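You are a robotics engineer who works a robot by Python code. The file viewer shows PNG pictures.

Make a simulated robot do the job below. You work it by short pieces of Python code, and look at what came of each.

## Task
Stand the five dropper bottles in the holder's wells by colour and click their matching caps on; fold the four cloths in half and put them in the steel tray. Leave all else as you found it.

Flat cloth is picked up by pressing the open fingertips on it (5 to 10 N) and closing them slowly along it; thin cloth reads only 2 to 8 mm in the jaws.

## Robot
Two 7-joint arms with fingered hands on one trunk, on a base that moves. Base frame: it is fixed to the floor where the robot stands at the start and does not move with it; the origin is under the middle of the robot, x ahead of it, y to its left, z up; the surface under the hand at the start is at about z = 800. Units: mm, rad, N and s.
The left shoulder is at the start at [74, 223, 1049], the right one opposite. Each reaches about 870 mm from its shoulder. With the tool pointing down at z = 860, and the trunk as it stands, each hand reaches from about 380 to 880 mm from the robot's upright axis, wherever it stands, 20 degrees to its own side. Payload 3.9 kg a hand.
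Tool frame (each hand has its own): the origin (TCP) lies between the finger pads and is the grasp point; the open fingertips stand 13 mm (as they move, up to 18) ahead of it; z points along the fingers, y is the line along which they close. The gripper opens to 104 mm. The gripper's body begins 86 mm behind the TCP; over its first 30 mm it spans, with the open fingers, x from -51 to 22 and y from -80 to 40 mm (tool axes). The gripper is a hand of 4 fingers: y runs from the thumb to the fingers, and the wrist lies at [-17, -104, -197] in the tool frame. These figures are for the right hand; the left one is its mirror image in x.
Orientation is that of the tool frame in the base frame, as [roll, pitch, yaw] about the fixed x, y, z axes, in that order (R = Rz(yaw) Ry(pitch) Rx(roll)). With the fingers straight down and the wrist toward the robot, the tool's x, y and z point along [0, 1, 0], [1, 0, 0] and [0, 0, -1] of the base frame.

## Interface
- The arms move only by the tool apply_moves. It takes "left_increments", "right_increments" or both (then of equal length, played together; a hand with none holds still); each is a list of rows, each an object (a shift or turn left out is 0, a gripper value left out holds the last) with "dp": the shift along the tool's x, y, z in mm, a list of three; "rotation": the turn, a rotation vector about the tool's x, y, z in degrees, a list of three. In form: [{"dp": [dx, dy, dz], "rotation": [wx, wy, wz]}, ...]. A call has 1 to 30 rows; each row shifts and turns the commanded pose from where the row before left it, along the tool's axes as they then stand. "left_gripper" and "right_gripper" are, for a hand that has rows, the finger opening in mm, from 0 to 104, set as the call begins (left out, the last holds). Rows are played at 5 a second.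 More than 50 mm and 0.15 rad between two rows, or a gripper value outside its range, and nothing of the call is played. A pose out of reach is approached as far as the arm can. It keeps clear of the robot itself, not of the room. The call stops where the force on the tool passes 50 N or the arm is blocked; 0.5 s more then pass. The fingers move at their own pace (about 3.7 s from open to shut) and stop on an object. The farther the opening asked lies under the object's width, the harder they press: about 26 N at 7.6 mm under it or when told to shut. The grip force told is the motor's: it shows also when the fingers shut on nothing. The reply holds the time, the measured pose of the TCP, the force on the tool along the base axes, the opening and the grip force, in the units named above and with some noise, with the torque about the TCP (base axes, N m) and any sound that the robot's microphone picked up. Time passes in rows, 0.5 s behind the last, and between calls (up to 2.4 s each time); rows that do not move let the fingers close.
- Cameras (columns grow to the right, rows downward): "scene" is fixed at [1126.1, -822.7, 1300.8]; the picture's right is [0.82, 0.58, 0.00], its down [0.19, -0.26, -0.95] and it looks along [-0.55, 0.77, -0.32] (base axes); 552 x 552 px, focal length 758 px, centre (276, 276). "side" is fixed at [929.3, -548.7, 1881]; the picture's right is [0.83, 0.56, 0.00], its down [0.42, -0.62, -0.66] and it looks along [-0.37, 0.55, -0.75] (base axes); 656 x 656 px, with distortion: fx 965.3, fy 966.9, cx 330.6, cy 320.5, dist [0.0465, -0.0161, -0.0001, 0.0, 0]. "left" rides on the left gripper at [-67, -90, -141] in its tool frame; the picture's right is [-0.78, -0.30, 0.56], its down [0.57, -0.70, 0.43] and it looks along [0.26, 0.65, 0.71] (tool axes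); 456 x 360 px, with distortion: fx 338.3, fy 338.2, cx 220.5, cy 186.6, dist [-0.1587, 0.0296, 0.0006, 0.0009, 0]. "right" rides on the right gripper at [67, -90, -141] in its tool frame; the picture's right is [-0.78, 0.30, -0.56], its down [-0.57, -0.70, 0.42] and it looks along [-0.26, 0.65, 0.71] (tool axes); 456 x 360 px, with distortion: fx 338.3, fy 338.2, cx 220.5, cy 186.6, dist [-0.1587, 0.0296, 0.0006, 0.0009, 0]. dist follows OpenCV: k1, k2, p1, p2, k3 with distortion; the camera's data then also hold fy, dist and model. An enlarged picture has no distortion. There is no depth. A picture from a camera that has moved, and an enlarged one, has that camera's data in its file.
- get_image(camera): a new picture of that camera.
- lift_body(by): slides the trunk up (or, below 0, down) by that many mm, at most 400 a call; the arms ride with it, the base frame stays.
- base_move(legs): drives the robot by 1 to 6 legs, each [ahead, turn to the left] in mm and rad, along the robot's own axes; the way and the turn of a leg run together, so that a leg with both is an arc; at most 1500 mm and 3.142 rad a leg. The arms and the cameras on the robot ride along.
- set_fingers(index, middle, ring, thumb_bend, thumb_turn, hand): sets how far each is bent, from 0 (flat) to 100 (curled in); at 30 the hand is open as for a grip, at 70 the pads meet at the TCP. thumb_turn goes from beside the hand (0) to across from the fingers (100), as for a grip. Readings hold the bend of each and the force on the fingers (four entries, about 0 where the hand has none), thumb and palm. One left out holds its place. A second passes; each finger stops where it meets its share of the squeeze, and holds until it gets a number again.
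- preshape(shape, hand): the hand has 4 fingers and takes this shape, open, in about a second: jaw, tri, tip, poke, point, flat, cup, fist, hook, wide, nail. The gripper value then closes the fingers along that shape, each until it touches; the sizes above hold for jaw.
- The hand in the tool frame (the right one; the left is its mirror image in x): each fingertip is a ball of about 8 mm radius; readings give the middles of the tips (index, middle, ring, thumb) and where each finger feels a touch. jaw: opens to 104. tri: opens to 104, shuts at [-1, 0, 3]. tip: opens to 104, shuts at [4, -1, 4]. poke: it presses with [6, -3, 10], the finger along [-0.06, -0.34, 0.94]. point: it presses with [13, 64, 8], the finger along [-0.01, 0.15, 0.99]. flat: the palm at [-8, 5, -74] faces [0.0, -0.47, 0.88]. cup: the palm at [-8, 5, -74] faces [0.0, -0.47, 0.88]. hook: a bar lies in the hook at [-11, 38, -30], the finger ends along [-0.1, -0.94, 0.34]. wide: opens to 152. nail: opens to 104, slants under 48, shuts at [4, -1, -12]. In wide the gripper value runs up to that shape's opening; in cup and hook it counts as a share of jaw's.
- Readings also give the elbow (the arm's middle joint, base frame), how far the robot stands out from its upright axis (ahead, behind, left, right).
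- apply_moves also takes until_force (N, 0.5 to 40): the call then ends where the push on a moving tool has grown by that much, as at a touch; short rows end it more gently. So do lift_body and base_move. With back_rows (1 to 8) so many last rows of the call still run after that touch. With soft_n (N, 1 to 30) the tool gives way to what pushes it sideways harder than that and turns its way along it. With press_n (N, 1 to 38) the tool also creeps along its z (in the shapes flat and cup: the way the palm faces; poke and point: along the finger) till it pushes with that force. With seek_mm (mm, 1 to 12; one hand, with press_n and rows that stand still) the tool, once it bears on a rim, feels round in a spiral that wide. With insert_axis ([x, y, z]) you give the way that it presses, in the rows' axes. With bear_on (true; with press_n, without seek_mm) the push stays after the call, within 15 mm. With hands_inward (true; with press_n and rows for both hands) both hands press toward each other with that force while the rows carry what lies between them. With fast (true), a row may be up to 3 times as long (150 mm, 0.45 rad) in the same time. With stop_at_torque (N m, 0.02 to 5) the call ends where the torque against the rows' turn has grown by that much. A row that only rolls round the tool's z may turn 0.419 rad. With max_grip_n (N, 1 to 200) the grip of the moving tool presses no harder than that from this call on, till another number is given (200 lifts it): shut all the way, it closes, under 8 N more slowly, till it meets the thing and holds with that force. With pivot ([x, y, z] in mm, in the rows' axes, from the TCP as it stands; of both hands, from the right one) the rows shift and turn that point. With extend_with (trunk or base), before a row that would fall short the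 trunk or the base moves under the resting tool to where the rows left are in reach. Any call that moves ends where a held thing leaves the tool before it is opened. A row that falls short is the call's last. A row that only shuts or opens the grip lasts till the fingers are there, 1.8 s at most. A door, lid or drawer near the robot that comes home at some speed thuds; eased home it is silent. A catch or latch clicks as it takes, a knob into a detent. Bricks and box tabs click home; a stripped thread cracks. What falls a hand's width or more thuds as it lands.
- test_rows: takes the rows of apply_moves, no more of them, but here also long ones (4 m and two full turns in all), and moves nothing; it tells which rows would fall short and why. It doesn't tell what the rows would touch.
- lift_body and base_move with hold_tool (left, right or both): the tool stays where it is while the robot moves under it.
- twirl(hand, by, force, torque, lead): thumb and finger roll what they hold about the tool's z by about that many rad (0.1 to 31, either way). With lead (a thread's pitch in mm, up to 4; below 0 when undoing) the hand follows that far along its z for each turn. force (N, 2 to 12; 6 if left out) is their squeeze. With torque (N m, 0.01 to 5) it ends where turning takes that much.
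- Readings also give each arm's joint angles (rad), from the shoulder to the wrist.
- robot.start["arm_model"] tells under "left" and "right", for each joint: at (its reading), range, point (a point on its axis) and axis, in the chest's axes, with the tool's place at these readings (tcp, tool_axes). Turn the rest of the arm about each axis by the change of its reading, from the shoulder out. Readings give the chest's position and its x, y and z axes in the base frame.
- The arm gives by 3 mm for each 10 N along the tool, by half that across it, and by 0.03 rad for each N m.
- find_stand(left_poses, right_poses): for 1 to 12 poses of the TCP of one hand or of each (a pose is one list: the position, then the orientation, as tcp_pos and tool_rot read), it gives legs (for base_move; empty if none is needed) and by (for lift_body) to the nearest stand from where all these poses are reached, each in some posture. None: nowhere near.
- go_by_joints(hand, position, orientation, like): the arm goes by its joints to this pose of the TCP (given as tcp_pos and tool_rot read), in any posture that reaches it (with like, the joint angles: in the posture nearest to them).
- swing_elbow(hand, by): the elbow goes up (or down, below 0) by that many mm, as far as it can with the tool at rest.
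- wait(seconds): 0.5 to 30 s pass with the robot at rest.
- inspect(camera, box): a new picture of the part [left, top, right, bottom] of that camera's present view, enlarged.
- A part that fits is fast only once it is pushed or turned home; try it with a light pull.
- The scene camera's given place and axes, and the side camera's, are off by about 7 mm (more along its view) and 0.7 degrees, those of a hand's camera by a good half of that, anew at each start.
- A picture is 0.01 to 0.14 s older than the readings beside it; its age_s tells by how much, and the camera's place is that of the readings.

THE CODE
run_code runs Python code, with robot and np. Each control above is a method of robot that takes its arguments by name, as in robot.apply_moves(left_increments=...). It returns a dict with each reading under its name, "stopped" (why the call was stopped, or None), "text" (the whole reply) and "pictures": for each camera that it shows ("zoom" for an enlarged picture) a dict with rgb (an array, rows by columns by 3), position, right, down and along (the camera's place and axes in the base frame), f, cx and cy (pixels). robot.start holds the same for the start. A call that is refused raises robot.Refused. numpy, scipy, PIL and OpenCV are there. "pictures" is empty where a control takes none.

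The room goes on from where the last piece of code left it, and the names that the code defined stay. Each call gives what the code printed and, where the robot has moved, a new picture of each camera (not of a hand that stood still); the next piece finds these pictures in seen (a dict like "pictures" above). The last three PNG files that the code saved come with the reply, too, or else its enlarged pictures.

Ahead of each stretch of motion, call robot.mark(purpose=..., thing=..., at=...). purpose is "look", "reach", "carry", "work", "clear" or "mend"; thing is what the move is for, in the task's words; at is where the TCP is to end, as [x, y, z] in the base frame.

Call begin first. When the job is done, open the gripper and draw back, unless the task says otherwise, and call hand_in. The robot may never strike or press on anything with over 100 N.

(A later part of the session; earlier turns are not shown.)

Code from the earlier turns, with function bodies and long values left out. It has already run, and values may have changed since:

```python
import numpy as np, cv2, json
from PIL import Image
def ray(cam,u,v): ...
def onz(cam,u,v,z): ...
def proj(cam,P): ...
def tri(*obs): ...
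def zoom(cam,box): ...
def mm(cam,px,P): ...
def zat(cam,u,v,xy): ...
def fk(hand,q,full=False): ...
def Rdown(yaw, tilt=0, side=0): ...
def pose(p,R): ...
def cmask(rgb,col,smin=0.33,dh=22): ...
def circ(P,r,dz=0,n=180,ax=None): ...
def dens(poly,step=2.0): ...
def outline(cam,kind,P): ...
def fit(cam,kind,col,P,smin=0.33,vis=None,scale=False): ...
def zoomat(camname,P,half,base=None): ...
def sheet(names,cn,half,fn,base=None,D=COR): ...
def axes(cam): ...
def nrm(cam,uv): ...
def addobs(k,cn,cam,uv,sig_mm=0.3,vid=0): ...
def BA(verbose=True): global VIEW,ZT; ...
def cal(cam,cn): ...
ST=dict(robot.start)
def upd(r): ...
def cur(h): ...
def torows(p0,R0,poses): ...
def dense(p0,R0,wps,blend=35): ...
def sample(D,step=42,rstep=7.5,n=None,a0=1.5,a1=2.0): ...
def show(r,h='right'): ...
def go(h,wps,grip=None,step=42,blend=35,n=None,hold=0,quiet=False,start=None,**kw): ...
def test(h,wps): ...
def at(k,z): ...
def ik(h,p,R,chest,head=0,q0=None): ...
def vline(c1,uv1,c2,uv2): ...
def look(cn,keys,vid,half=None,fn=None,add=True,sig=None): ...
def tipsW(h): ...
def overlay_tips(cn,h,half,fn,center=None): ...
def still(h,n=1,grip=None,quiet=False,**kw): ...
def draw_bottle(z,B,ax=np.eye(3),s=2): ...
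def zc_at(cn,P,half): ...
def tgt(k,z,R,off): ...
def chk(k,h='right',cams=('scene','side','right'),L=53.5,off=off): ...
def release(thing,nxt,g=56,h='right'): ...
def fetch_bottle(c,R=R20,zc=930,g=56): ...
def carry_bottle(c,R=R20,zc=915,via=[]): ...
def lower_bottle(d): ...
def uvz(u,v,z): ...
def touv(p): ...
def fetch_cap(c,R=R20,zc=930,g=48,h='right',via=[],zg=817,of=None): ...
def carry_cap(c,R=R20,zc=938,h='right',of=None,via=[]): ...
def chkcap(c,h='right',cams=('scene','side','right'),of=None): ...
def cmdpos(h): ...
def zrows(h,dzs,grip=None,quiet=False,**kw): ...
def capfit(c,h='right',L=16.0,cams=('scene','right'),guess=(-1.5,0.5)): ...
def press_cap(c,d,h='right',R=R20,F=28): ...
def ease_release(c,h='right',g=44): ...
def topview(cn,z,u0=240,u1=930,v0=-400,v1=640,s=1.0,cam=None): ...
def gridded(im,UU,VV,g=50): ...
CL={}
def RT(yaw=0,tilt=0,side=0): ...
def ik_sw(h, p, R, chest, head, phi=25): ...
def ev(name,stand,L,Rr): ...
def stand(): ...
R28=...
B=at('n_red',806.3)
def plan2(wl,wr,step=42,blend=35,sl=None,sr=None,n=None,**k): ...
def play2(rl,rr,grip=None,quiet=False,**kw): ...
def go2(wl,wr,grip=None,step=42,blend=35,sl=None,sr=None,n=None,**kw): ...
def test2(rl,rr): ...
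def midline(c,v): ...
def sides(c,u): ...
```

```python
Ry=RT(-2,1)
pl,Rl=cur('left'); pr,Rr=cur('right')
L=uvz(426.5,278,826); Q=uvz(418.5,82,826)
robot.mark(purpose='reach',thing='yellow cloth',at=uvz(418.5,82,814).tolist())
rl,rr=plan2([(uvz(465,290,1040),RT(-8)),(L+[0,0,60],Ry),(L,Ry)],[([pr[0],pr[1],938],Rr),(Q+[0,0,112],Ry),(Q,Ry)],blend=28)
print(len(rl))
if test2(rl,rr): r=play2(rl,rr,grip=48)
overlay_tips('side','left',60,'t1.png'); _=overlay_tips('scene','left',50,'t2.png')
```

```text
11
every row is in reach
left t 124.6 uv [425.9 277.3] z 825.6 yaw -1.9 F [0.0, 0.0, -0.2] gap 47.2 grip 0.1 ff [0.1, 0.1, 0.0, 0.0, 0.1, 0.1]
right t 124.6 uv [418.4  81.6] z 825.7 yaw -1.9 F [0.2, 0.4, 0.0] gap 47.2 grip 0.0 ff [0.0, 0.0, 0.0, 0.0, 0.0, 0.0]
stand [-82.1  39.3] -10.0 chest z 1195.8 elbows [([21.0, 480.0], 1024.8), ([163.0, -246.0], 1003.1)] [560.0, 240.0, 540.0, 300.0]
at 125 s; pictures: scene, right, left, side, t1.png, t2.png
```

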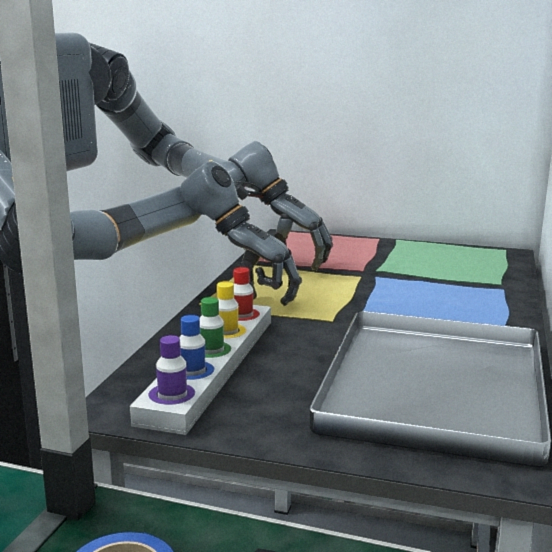

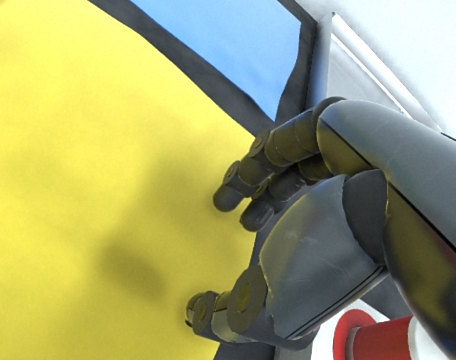

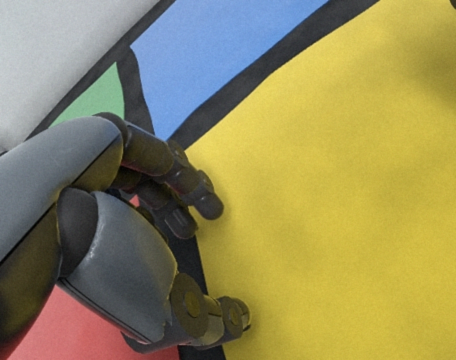

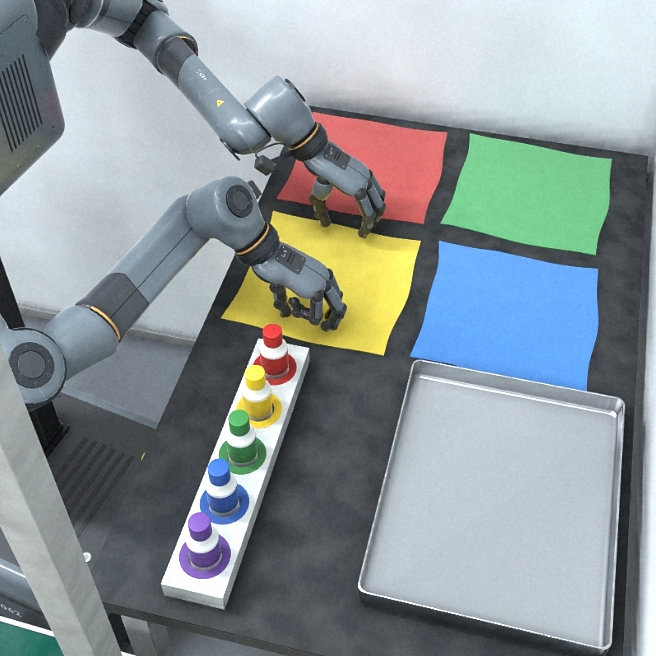

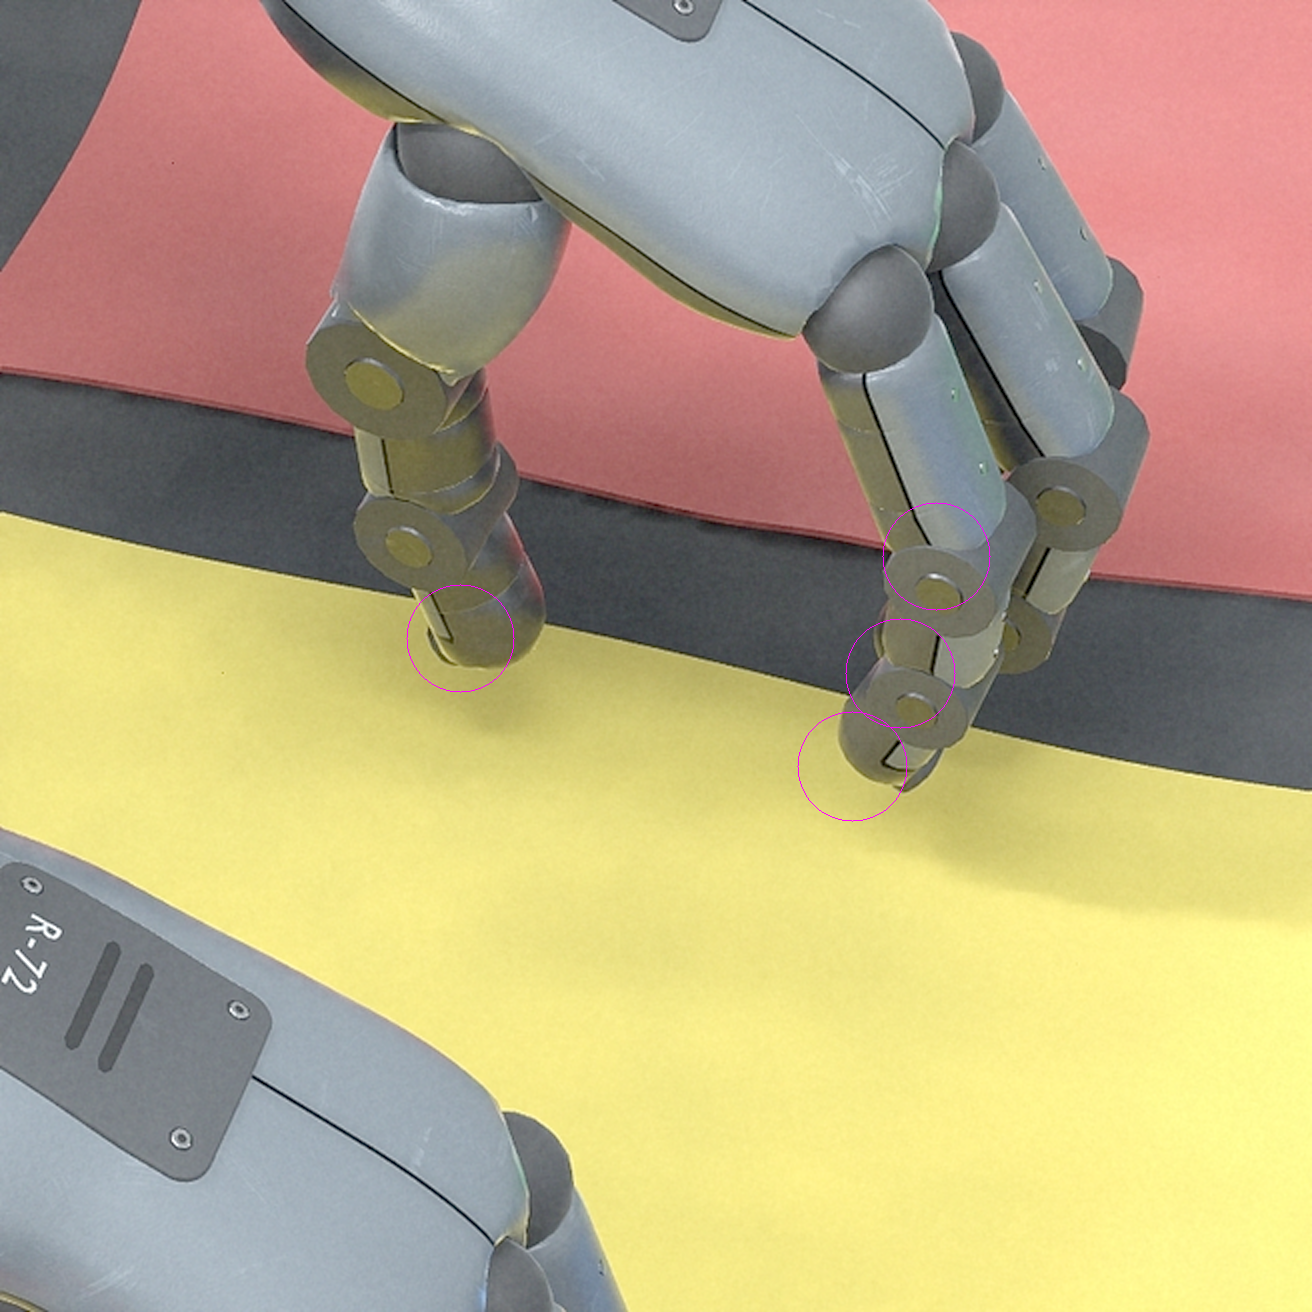

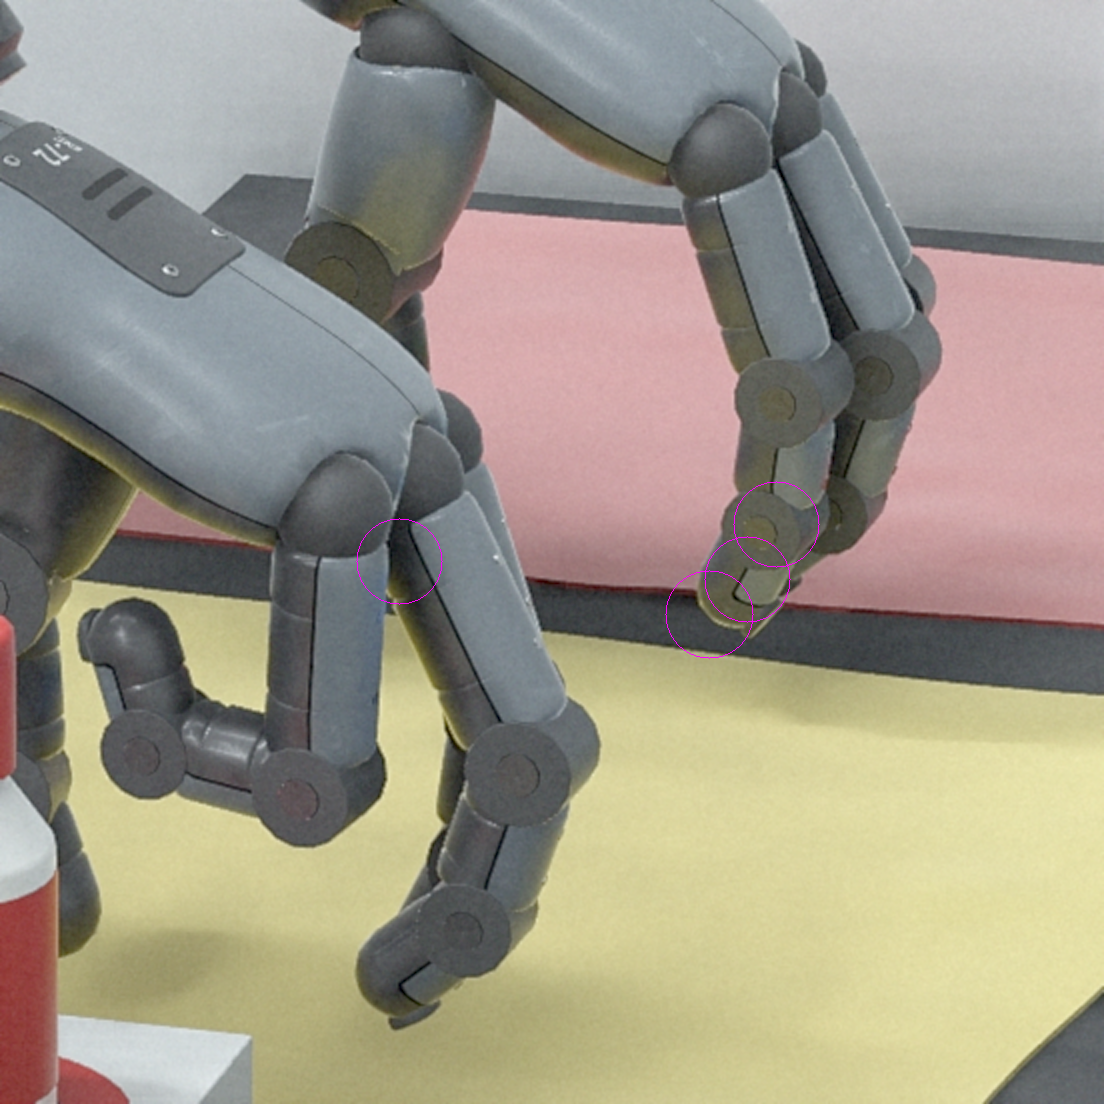

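```python
LOFF=uvz(4.3,2,4)   # true minus told, left hand
pl,Rl=cur('left'); pr,Rr=cur('right')
Z0=[{'dp':[0,0,0]}]
robot.mark(purpose='work',thing='yellow cloth',at=uvz(418.5,82,814).tolist())
rl=torows(pl,Rl,[(uvz(423,275.5,820),Ry),(uvz(422.2,275,815),Ry)]); rr=torows(pr,Rr,[(uvz(418.5,82,822),Ry),(uvz(418.5,82,819),Ry)])
r=play2(rl+Z0*5,rr+Z0*5,press_n=7)
print(ST['left_fingertips'],ST['right_fingertips']); print([l for l in r['text'].split('\n') if 'touch' in l])
```

```text
left t 126.1 uv [422.8 274.6] z 810.5 yaw -1.9 F [-0.1, 0.7, 7.4] gap 47.9 grip 0.1 ff [0.0, 0.0, 0.1, 0.1, 0.3, 0.0]
right t 126.1 uv [418.5  82.6] z 813.7 yaw -1.9 F [0.9, -1.0, 7.0] gap 47.2 grip 0.0 ff [0.0, 0.0, 0.1, 0.1, 0.0, 0.1]
stand [-82.1  39.3] -10.0 chest z 1195.7 elbows [([19.0, 475.0], 1018.9), ([160.0, -244.0], 999.0)] [560.0, 240.0, 530.0, 300.0]
[[-9.6, 30.7, 4.8], [10.6, 32.6, 3.9], [32.4, 32.3, -0.1], [0.8, -33.1, 3.1]] [[10.0, 31.6, 4.3], [-11.0, 32.0, 4.5], [-29.9, -7.3, -53.6], [-1.5, -32.7, 3.7]]
['left_touch: [-, -, -, [-2.7, -36.4, 12.8]]']
at 126 s; pictures: scene, right, left, side
```

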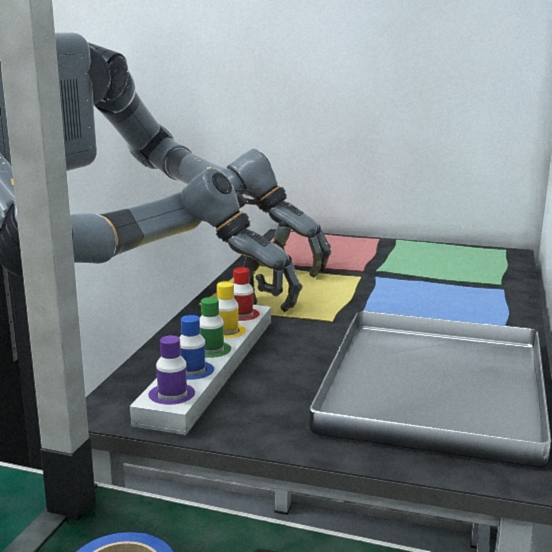

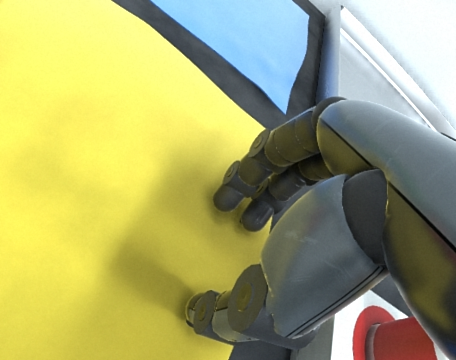

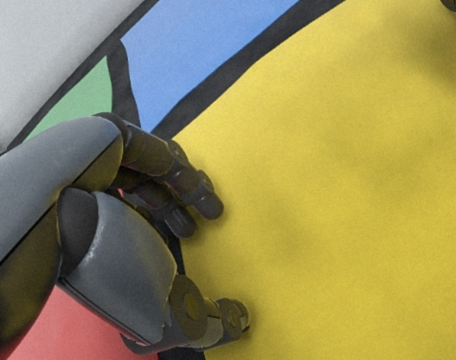

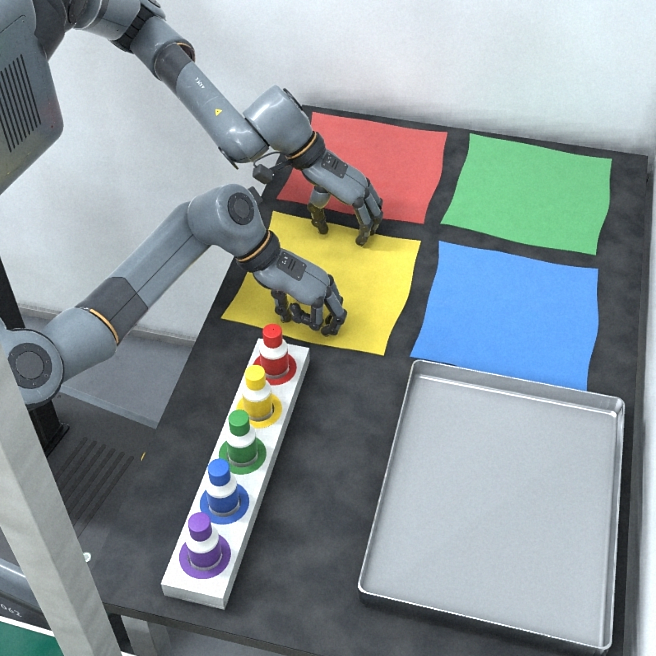

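```python
r=play2(Z0*11,Z0*11,grip=0,press_n=7,max_grip_n=20)
print(ST['left_fingertips'],ST['right_fingertips']); print([l for l in r['text'].split('\n') if 'touch' in l])
def pic(cn,P,half,fn):
    z=zc_at(cn,P,half); Image.fromarray(cv2.resize(z['rgb'],None,fx=1.5,fy=1.5,interpolation=cv2.INTER_CUBIC)).save(fn); return z
_=pic('side',uvz(422,180,810),115,'t1.png'); _=pic('scene',uvz(422,150,820),80,'t2.png')
```

```text
left t 131.3 uv [421.4 274.4] z 808.9 yaw -2.0 F [-4.9, -1.3, 8.8] gap 0.0 grip 19.6 ff [0.0, 0.0, 0.1, 0.0, 0.1, 0.0]
right t 131.3 uv [417.6  83.3] z 812.0 yaw -2.0 F [0.6, 2.2, 5.9] gap 0.0 grip 20.0 ff [0.0, 0.0, 0.0, 0.0, 0.1, 0.0]
stand [-82.1  39.3] -10.0 chest z 1195.7 elbows [([16.0, 474.0], 1018.1), ([159.0, -244.0], 997.9)] [540.0, 240.0, 530.0, 300.0]
[[-6.6, -2.2, 2.3], [11.1, -3.3, 1.8], [29.1, -0.1, 1.0], [1.2, -12.1, 0.2]] [[6.8, -2.6, 2.5], [-10.5, -6.4, 1.5], [-29.9, -5.3, -64.1], [-0.6, -10.3, 1.0]]
[]
at 131 s; pictures: scene, right, left, side, t1.png, t2.png
```

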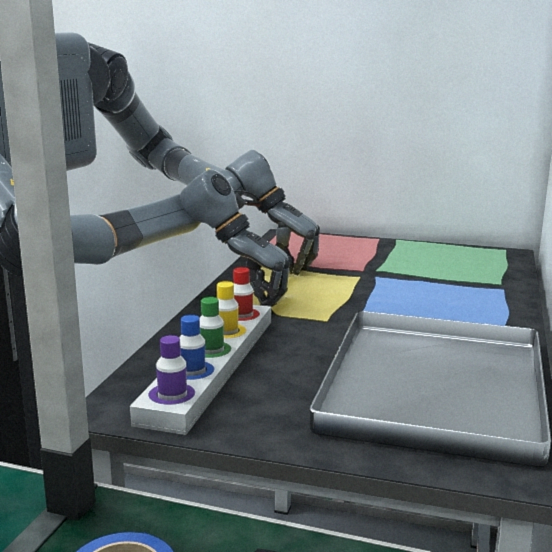

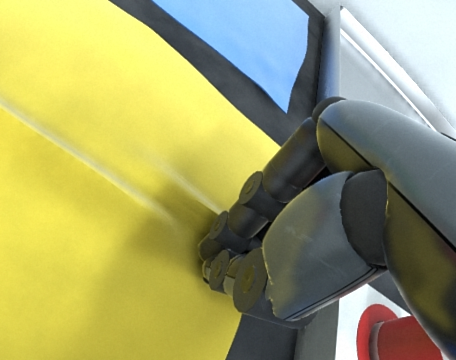

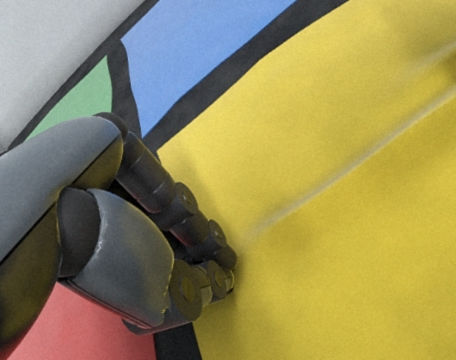

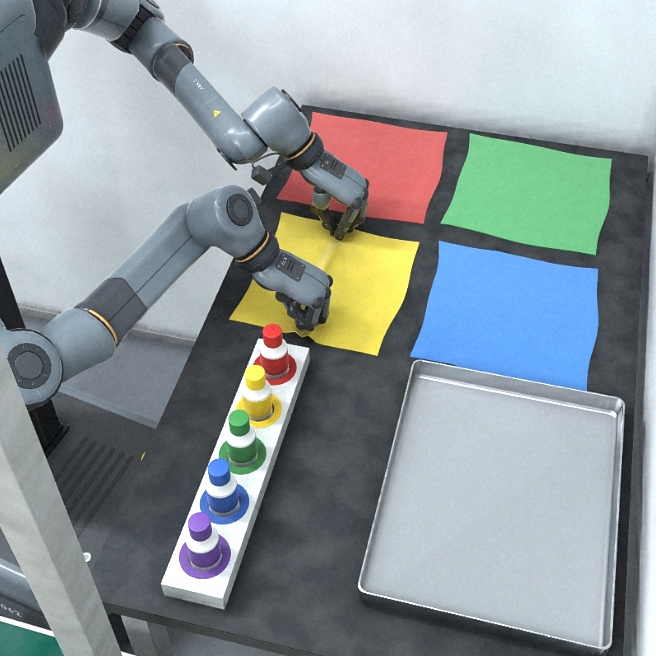

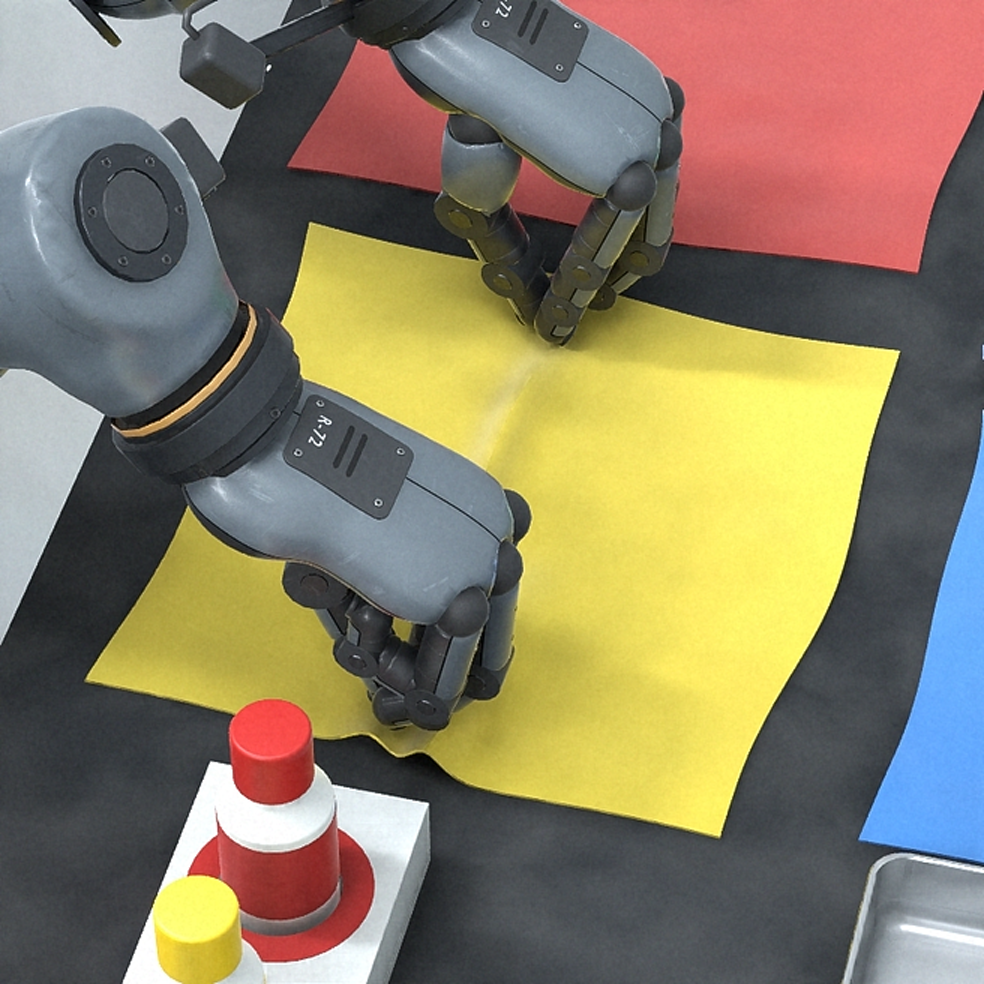

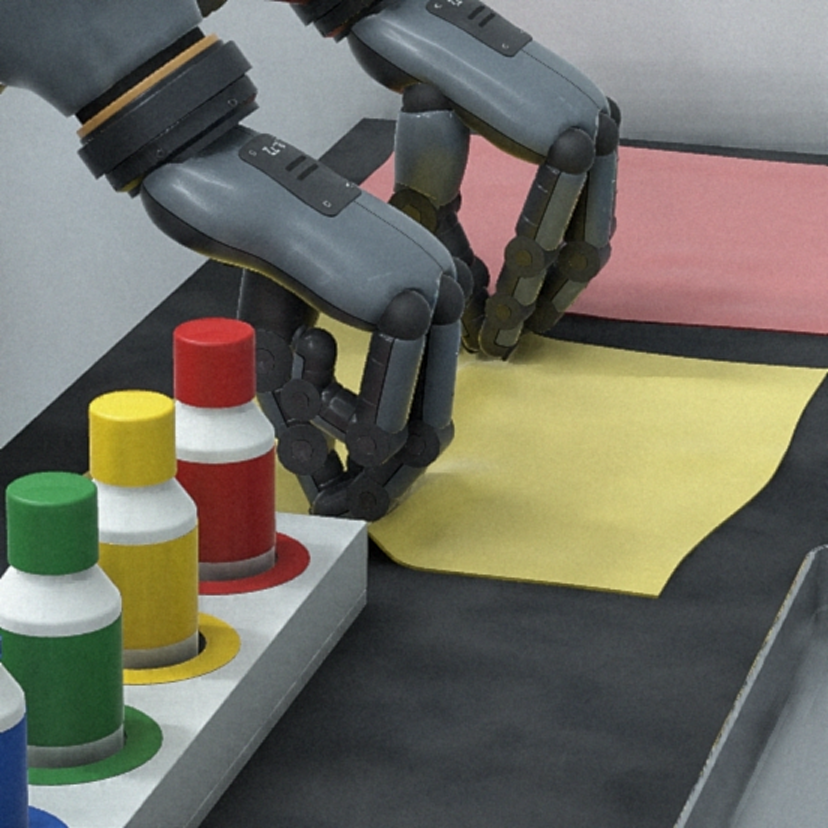

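```python
print(cmdpos('left'),cur('left')[0],cmdpos('right'),cur('right')[0])
up=[{'dp':[0,0,-d]} for d in (5,7,9,9,6)]
r=play2(up,up)
print(ST['left_fingertips'],ST['right_fingertips'])
_=pic('side',uvz(422,180,820),115,'t1.png'); _=pic('scene',uvz(422,150,830),80,'t2.png')
```

```text
[302.6 403.1 804.9] [302.1 402.  808.9] [365.7 220.7 807.4] [363.9 221.1 812. ]
left t 132.3 uv [422.3 274.6] z 828.9 yaw -1.9 F [-0.1, 0.2, 0.0] gap 0.0 grip 19.7 ff [0.1, 0.0, 0.1, 0.0, 0.0, 0.0]
right t 132.3 uv [418.3  81.8] z 831.1 yaw -2.0 F [-0.3, 0.2, 0.0] gap 0.0 grip 20.6 ff [0.0, 0.0, 0.1, 0.0, 0.0, 0.0]
   > stopped in row 4 (left hand): the held thing left the tool; the commanded pose is now the measured one
stand [-82.1  39.3] -10.0 chest z 1195.6 elbows [([18.0, 479.0], 1023.9), ([162.0, -246.0], 1001.2)] [540.0, 240.0, 530.0, 300.0]
[[-6.6, -2.2, 2.3], [11.1, -3.3, 1.8], [29.1, -0.1, 1.0], [0.5, -10.7, 0.3]] [[6.3, -1.8, 1.4], [-10.5, -6.4, 1.5], [-29.9, -5.3, -64.1], [-0.9, -10.6, 1.2]]
at 132 s; pictures: scene, right, left, side, t1.png, t2.png
```

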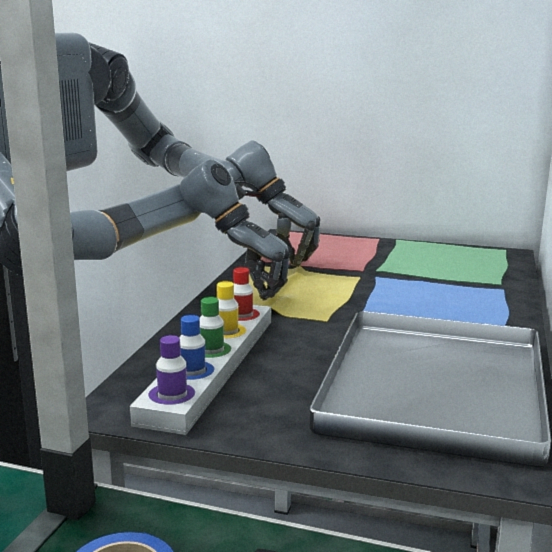

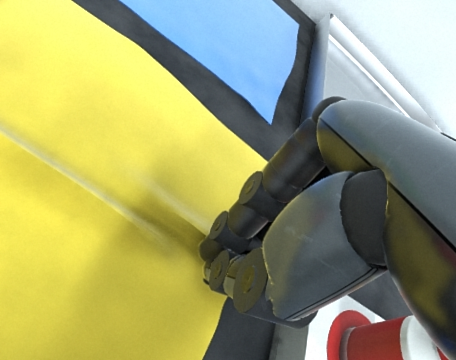

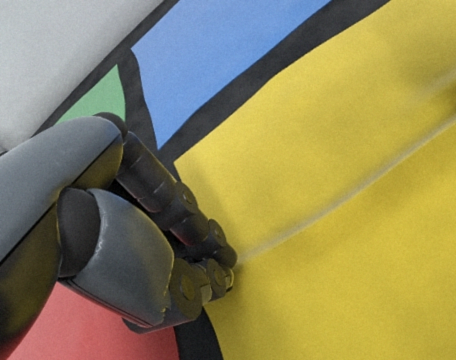

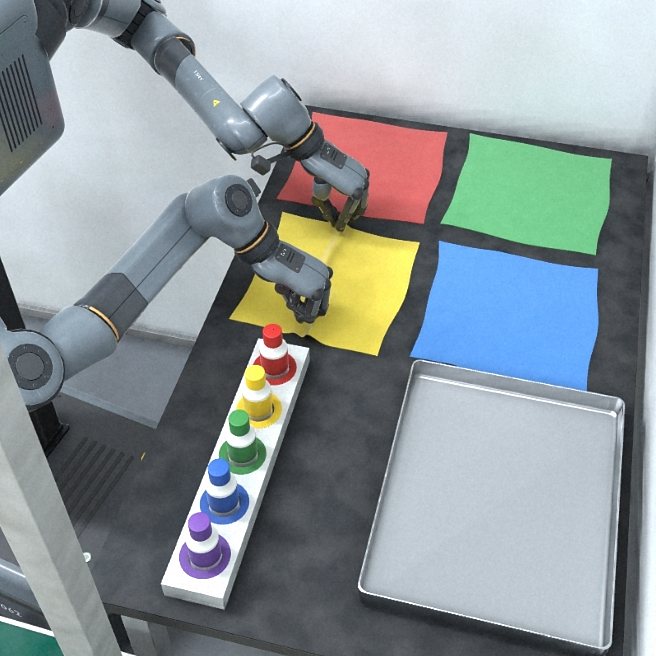

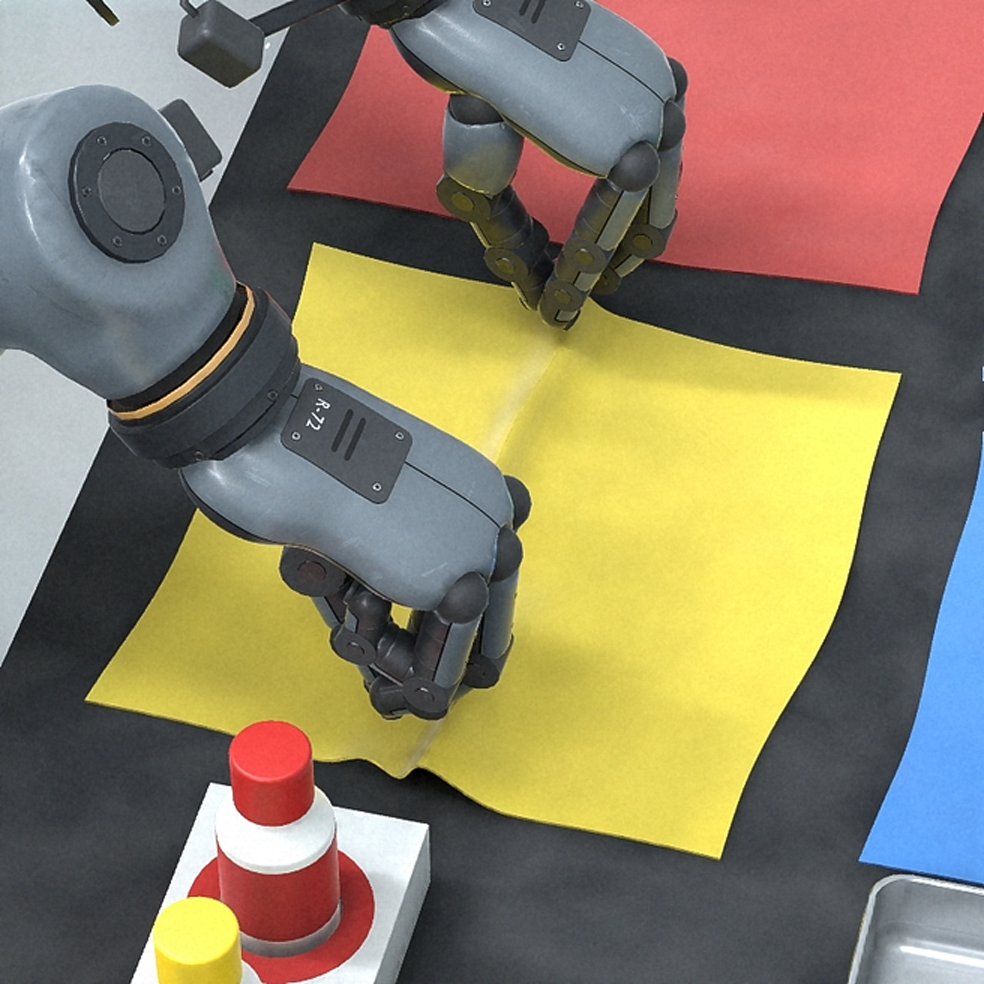

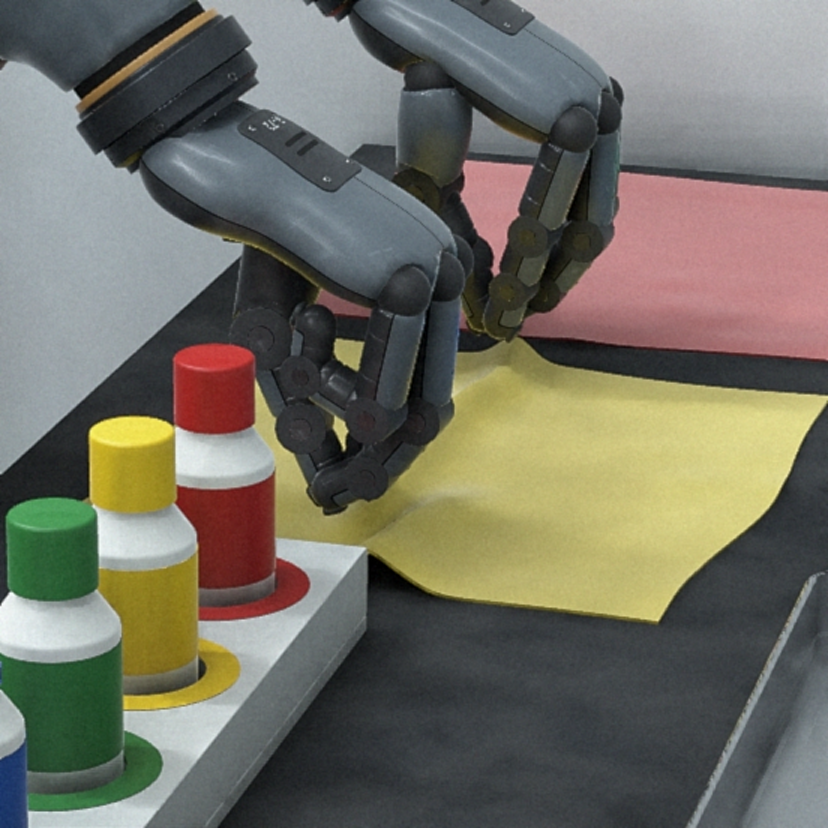

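```python
_=pic('side',uvz(418,70,810),55,'t1.png')
z=zc_at('left',uvz(420,230,810),90); Image.fromarray(cv2.resize(z['rgb'],None,fx=2,fy=2,interpolation=cv2.INTER_CUBIC)).save('t2.png')
def top(cn,zz,box,fn,s=2.5,g=25):
    u0,u1,v0,v1=box; c=uvz((u0+u1)/2,(v0+v1)/2,zz); base=cal(robot.get_image(camera=cn)['pictures'][cn],cn)
    pp=proj(base,[uvz(a,b,zz) for a in(u0,u1) for b in(v0,v1)]); half=min(max(np.abs(pp-proj(base,c)[0]).max()+3,50),base['rgb'].shape[0]/2)
    z=cal(zoomat(cn,c,half,{cn:base}),cn); im,UU,VV=topview(cn,zz,u0,u1,v0,v1,s,z)
    if fn: Image.fromarray(gridded(im,UU,VV,g)).save(fn)
    return im,UU,VV
_=top('side',ZT+2,(280,570,30,330),'t3.png',s=3)
```

```text
at 132 s; pictures: t1.png, t2.png, t3.png
```

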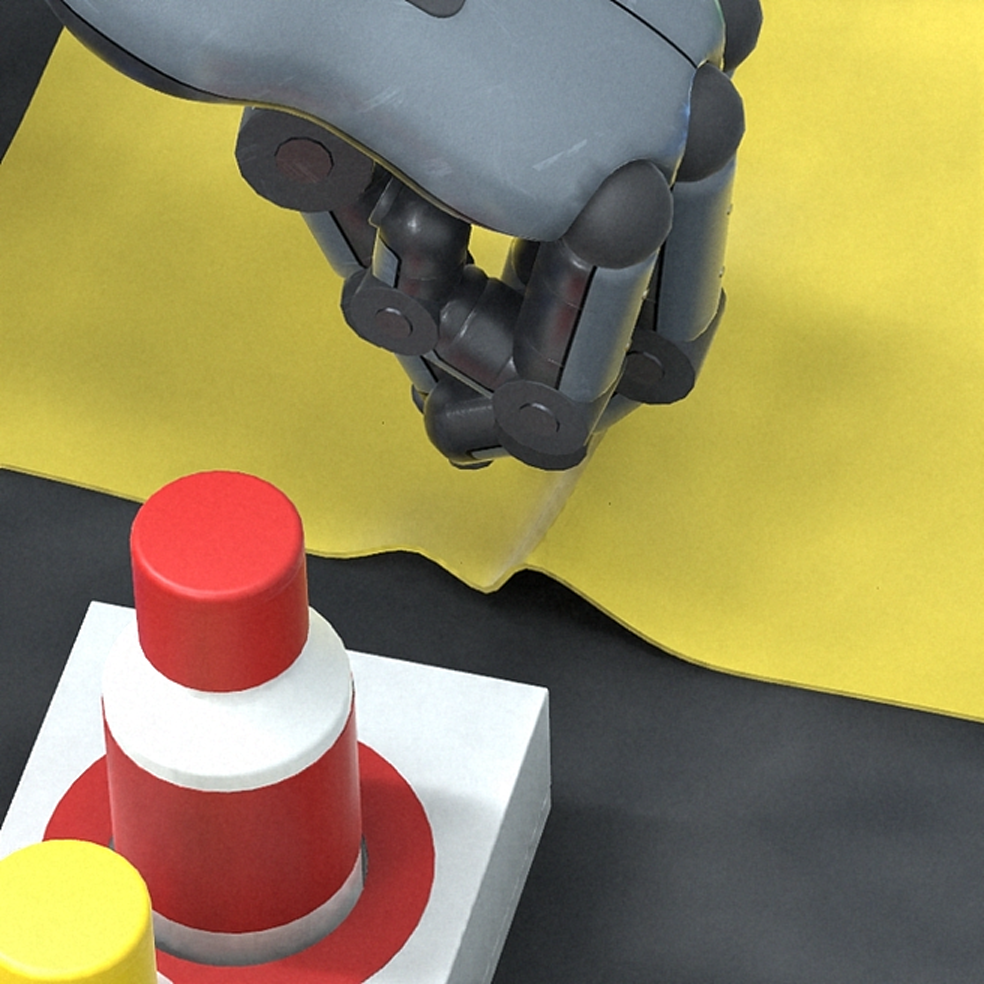

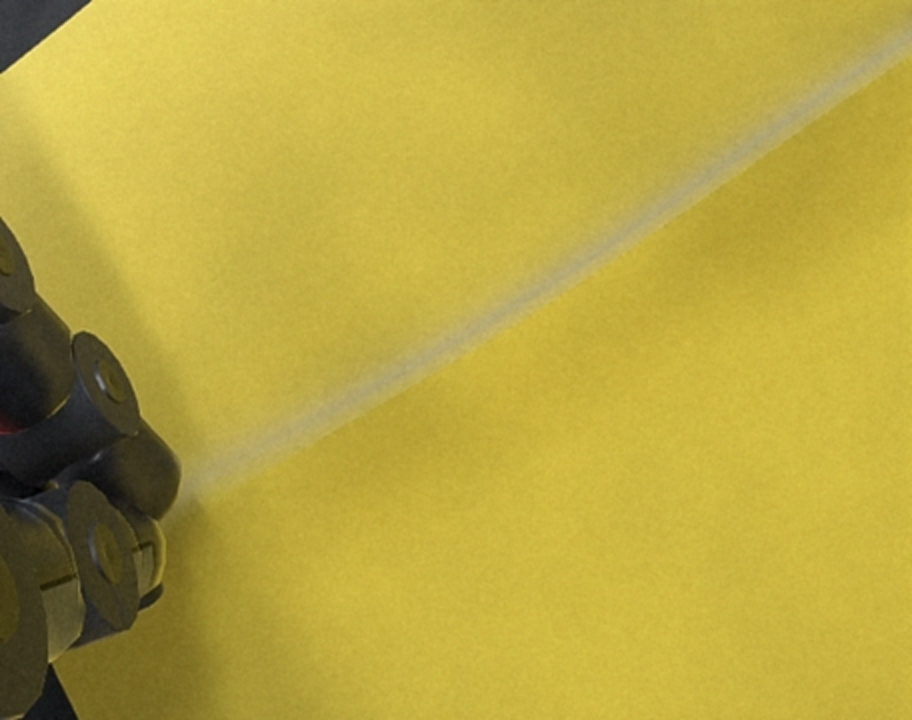

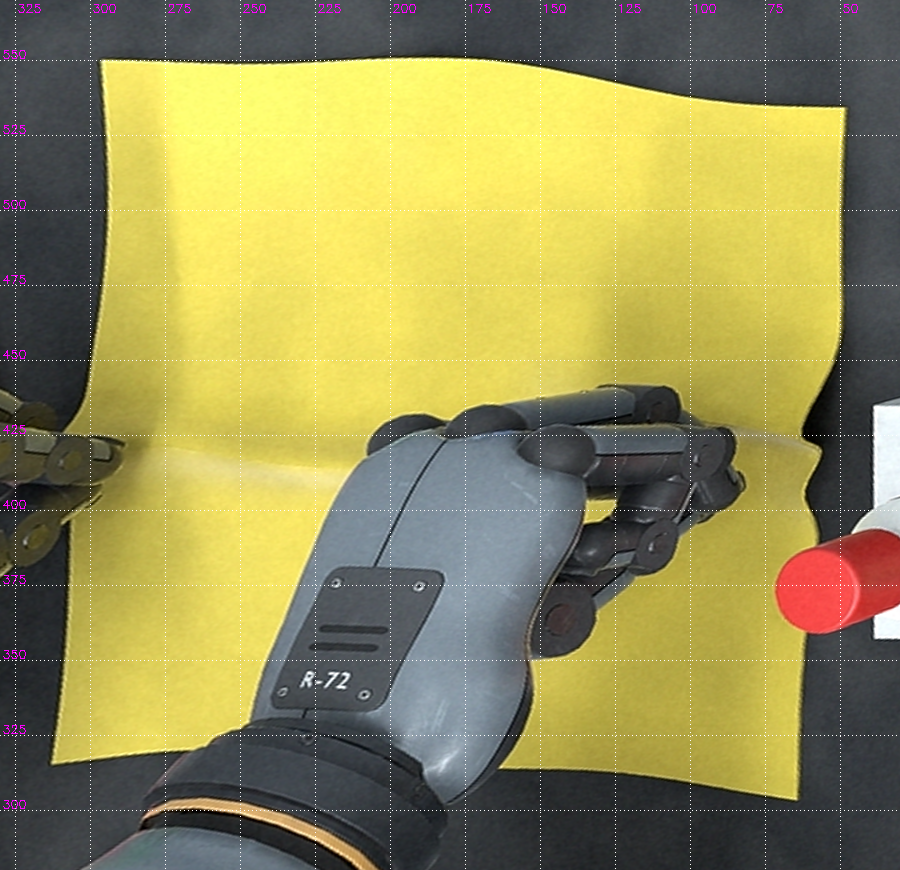

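```python
robot.mark(purpose='mend',thing='yellow cloth',at=uvz(419,86,813).tolist())
r=upd(robot.preshape(shape='tip',hand='right')); print(ST['right_fingertips'],ST['right_finger_gap'])
r=play2(Z0*6,Z0*6,grip=80,quiet=True); print(ST['left_fingertips'],ST['right_fingertips'],ST['left_finger_gap'],ST['right_finger_gap'],ST['clock'])
```

```text
[[12.5, 55.0, 4.2], [-11.2, -4.2, -44.7], [-29.4, -6.8, -56.8], [0.2, -55.7, 1.6]] 94.1
[[-10.6, 47.8, 3.4], [11.6, 47.4, 3.5], [34.4, 47.9, 1.2], [-0.1, -49.4, 2.7]] [[10.9, 47.1, 4.3], [-11.4, -2.4, -46.2], [-30.1, -7.2, -54.6], [-0.2, -48.8, 2.5]] 79.8 78.0 135.5
at 136 s; pictures: scene, right, left, side
```

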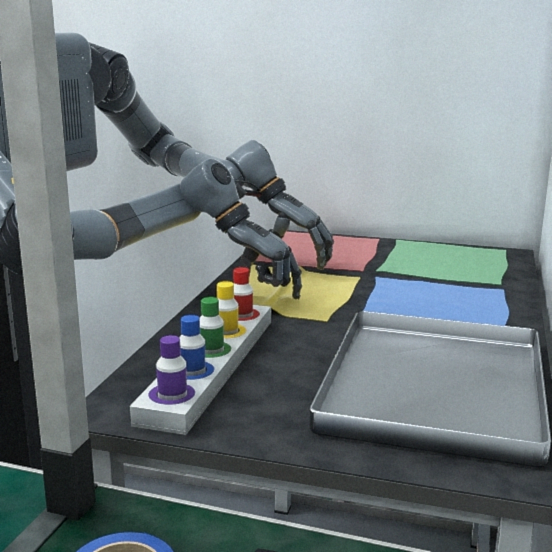

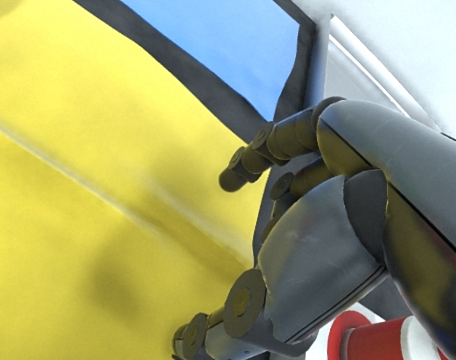

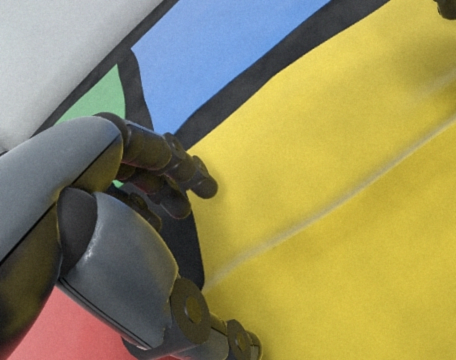

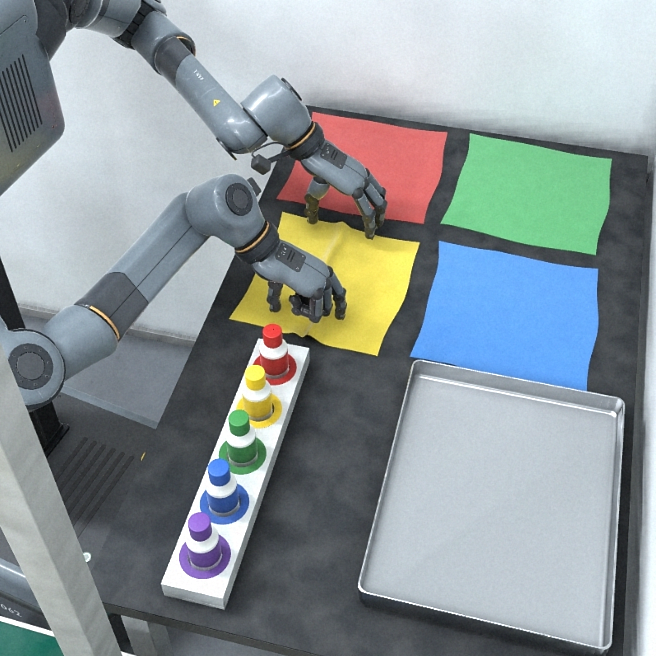

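```python
pl,Rl=cur('left'); pr,Rr=cur('right')
Rq=RT(-2,0.5)
rl=torows(pl,Rl,[(uvz(425,272,820),Rq),(uvz(426.5,271,813),Rq)]); rr=torows(pr,Rr,[(uvz(419,79,823),Rq),(uvz(419.5,77,817),Rq)])
r=play2(rl+Z0*5,rr+Z0*5,press_n=10)
def edges(c,box,vs,fn=None,zz=None):
    im,UU,VV=top('side',zz or ZT+2,box,fn,s=2); m=cmask(im,c,0.3); out=[]
    for v in vs:
        s=UU[m&(np.abs(VV-v)<1.1)]; out.append((v,round(float(s.min()),1),round(float(s.max()),1)) if len(s) else None)
    print(out)
BOXY=(280,570,30,330)
edges('yellow',BOXY,(70,85,180,270,290))
r=play2(Z0*6,Z0*6,grip=50,press_n=10)
print(ST['left_fingertips'],ST['right_fingertips'],[l for l in r['text'].split('\n') if 'touch' in l])
edges('yellow',BOXY,(70,85,180,270,290))
_=pic('side',uvz(422,180,810),115,'t1.png'); _=pic('scene',uvz(422,150,820),80,'t2.png')
```

```text
left t 137.4 uv [426.4 270.7] z 809.6 yaw -2.0 F [-2.7, 0.8, 9.2] gap 81.2 grip 2.3 ff [0.1, 0.0, 0.1, 0.1, 0.0, 0.0]
right t 137.4 uv [419.8  77.6] z 813.0 yaw -2.0 F [1.4, 2.1, 9.3] gap 80.5 grip 0.0 ff [0.0, 0.1, 0.0, 0.0, 0.0, 0.0]
stand [-82.1  39.3] -10.0 chest z 1195.5 elbows [([25.0, 472.0], 1014.9), ([157.0, -246.0], 997.0)] [550.0, 240.0, 530.0, 300.0]
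[(70, 303.5, 535.5), (85, 305.5, 536.5), (180, 280.5, 551.5), (270, 319.5, 550.0), (290, 317.5, 550.5)]
left t 140.3 uv [429.  269.9] z 809.1 yaw -2.0 F [4.0, 1.5, 10.3] gap 26.6 grip 0.6 ff [0.0, 0.0, 0.0, 0.0, 0.0, 0.0]
right t 140.3 uv [417.5  78.3] z 813.5 yaw -1.9 F [-1.8, 0.0, 9.5] gap 22.8 grip 0.6 ff [0.0, 0.0, 0.1, 0.0, 0.0, 0.1]
stand [-82.1  39.3] -10.0 chest z 1195.5 elbows [([23.0, 470.0], 1013.0), ([156.0, -247.0], 996.2)] [540.0, 240.0, 520.0, 300.0]
[[-8.1, 18.3, 2.8], [10.9, 21.6, 3.3], [31.2, 14.2, 0.9], [-1.0, -15.3, 1.2]] [[8.3, 15.5, 2.9], [-11.0, -2.9, -48.2], [-30.0, -6.9, -56.5], [0.7, -21.7, 2.7]] []
[(70, 332.0, 508.0), (85, 334.0, 511.0), (180, 280.5, 534.5), (270, 351.5, 540.0), (290, 351.0, 541.5)]
at 140 s; pictures: scene, right, left, side, t1.png, t2.png
```

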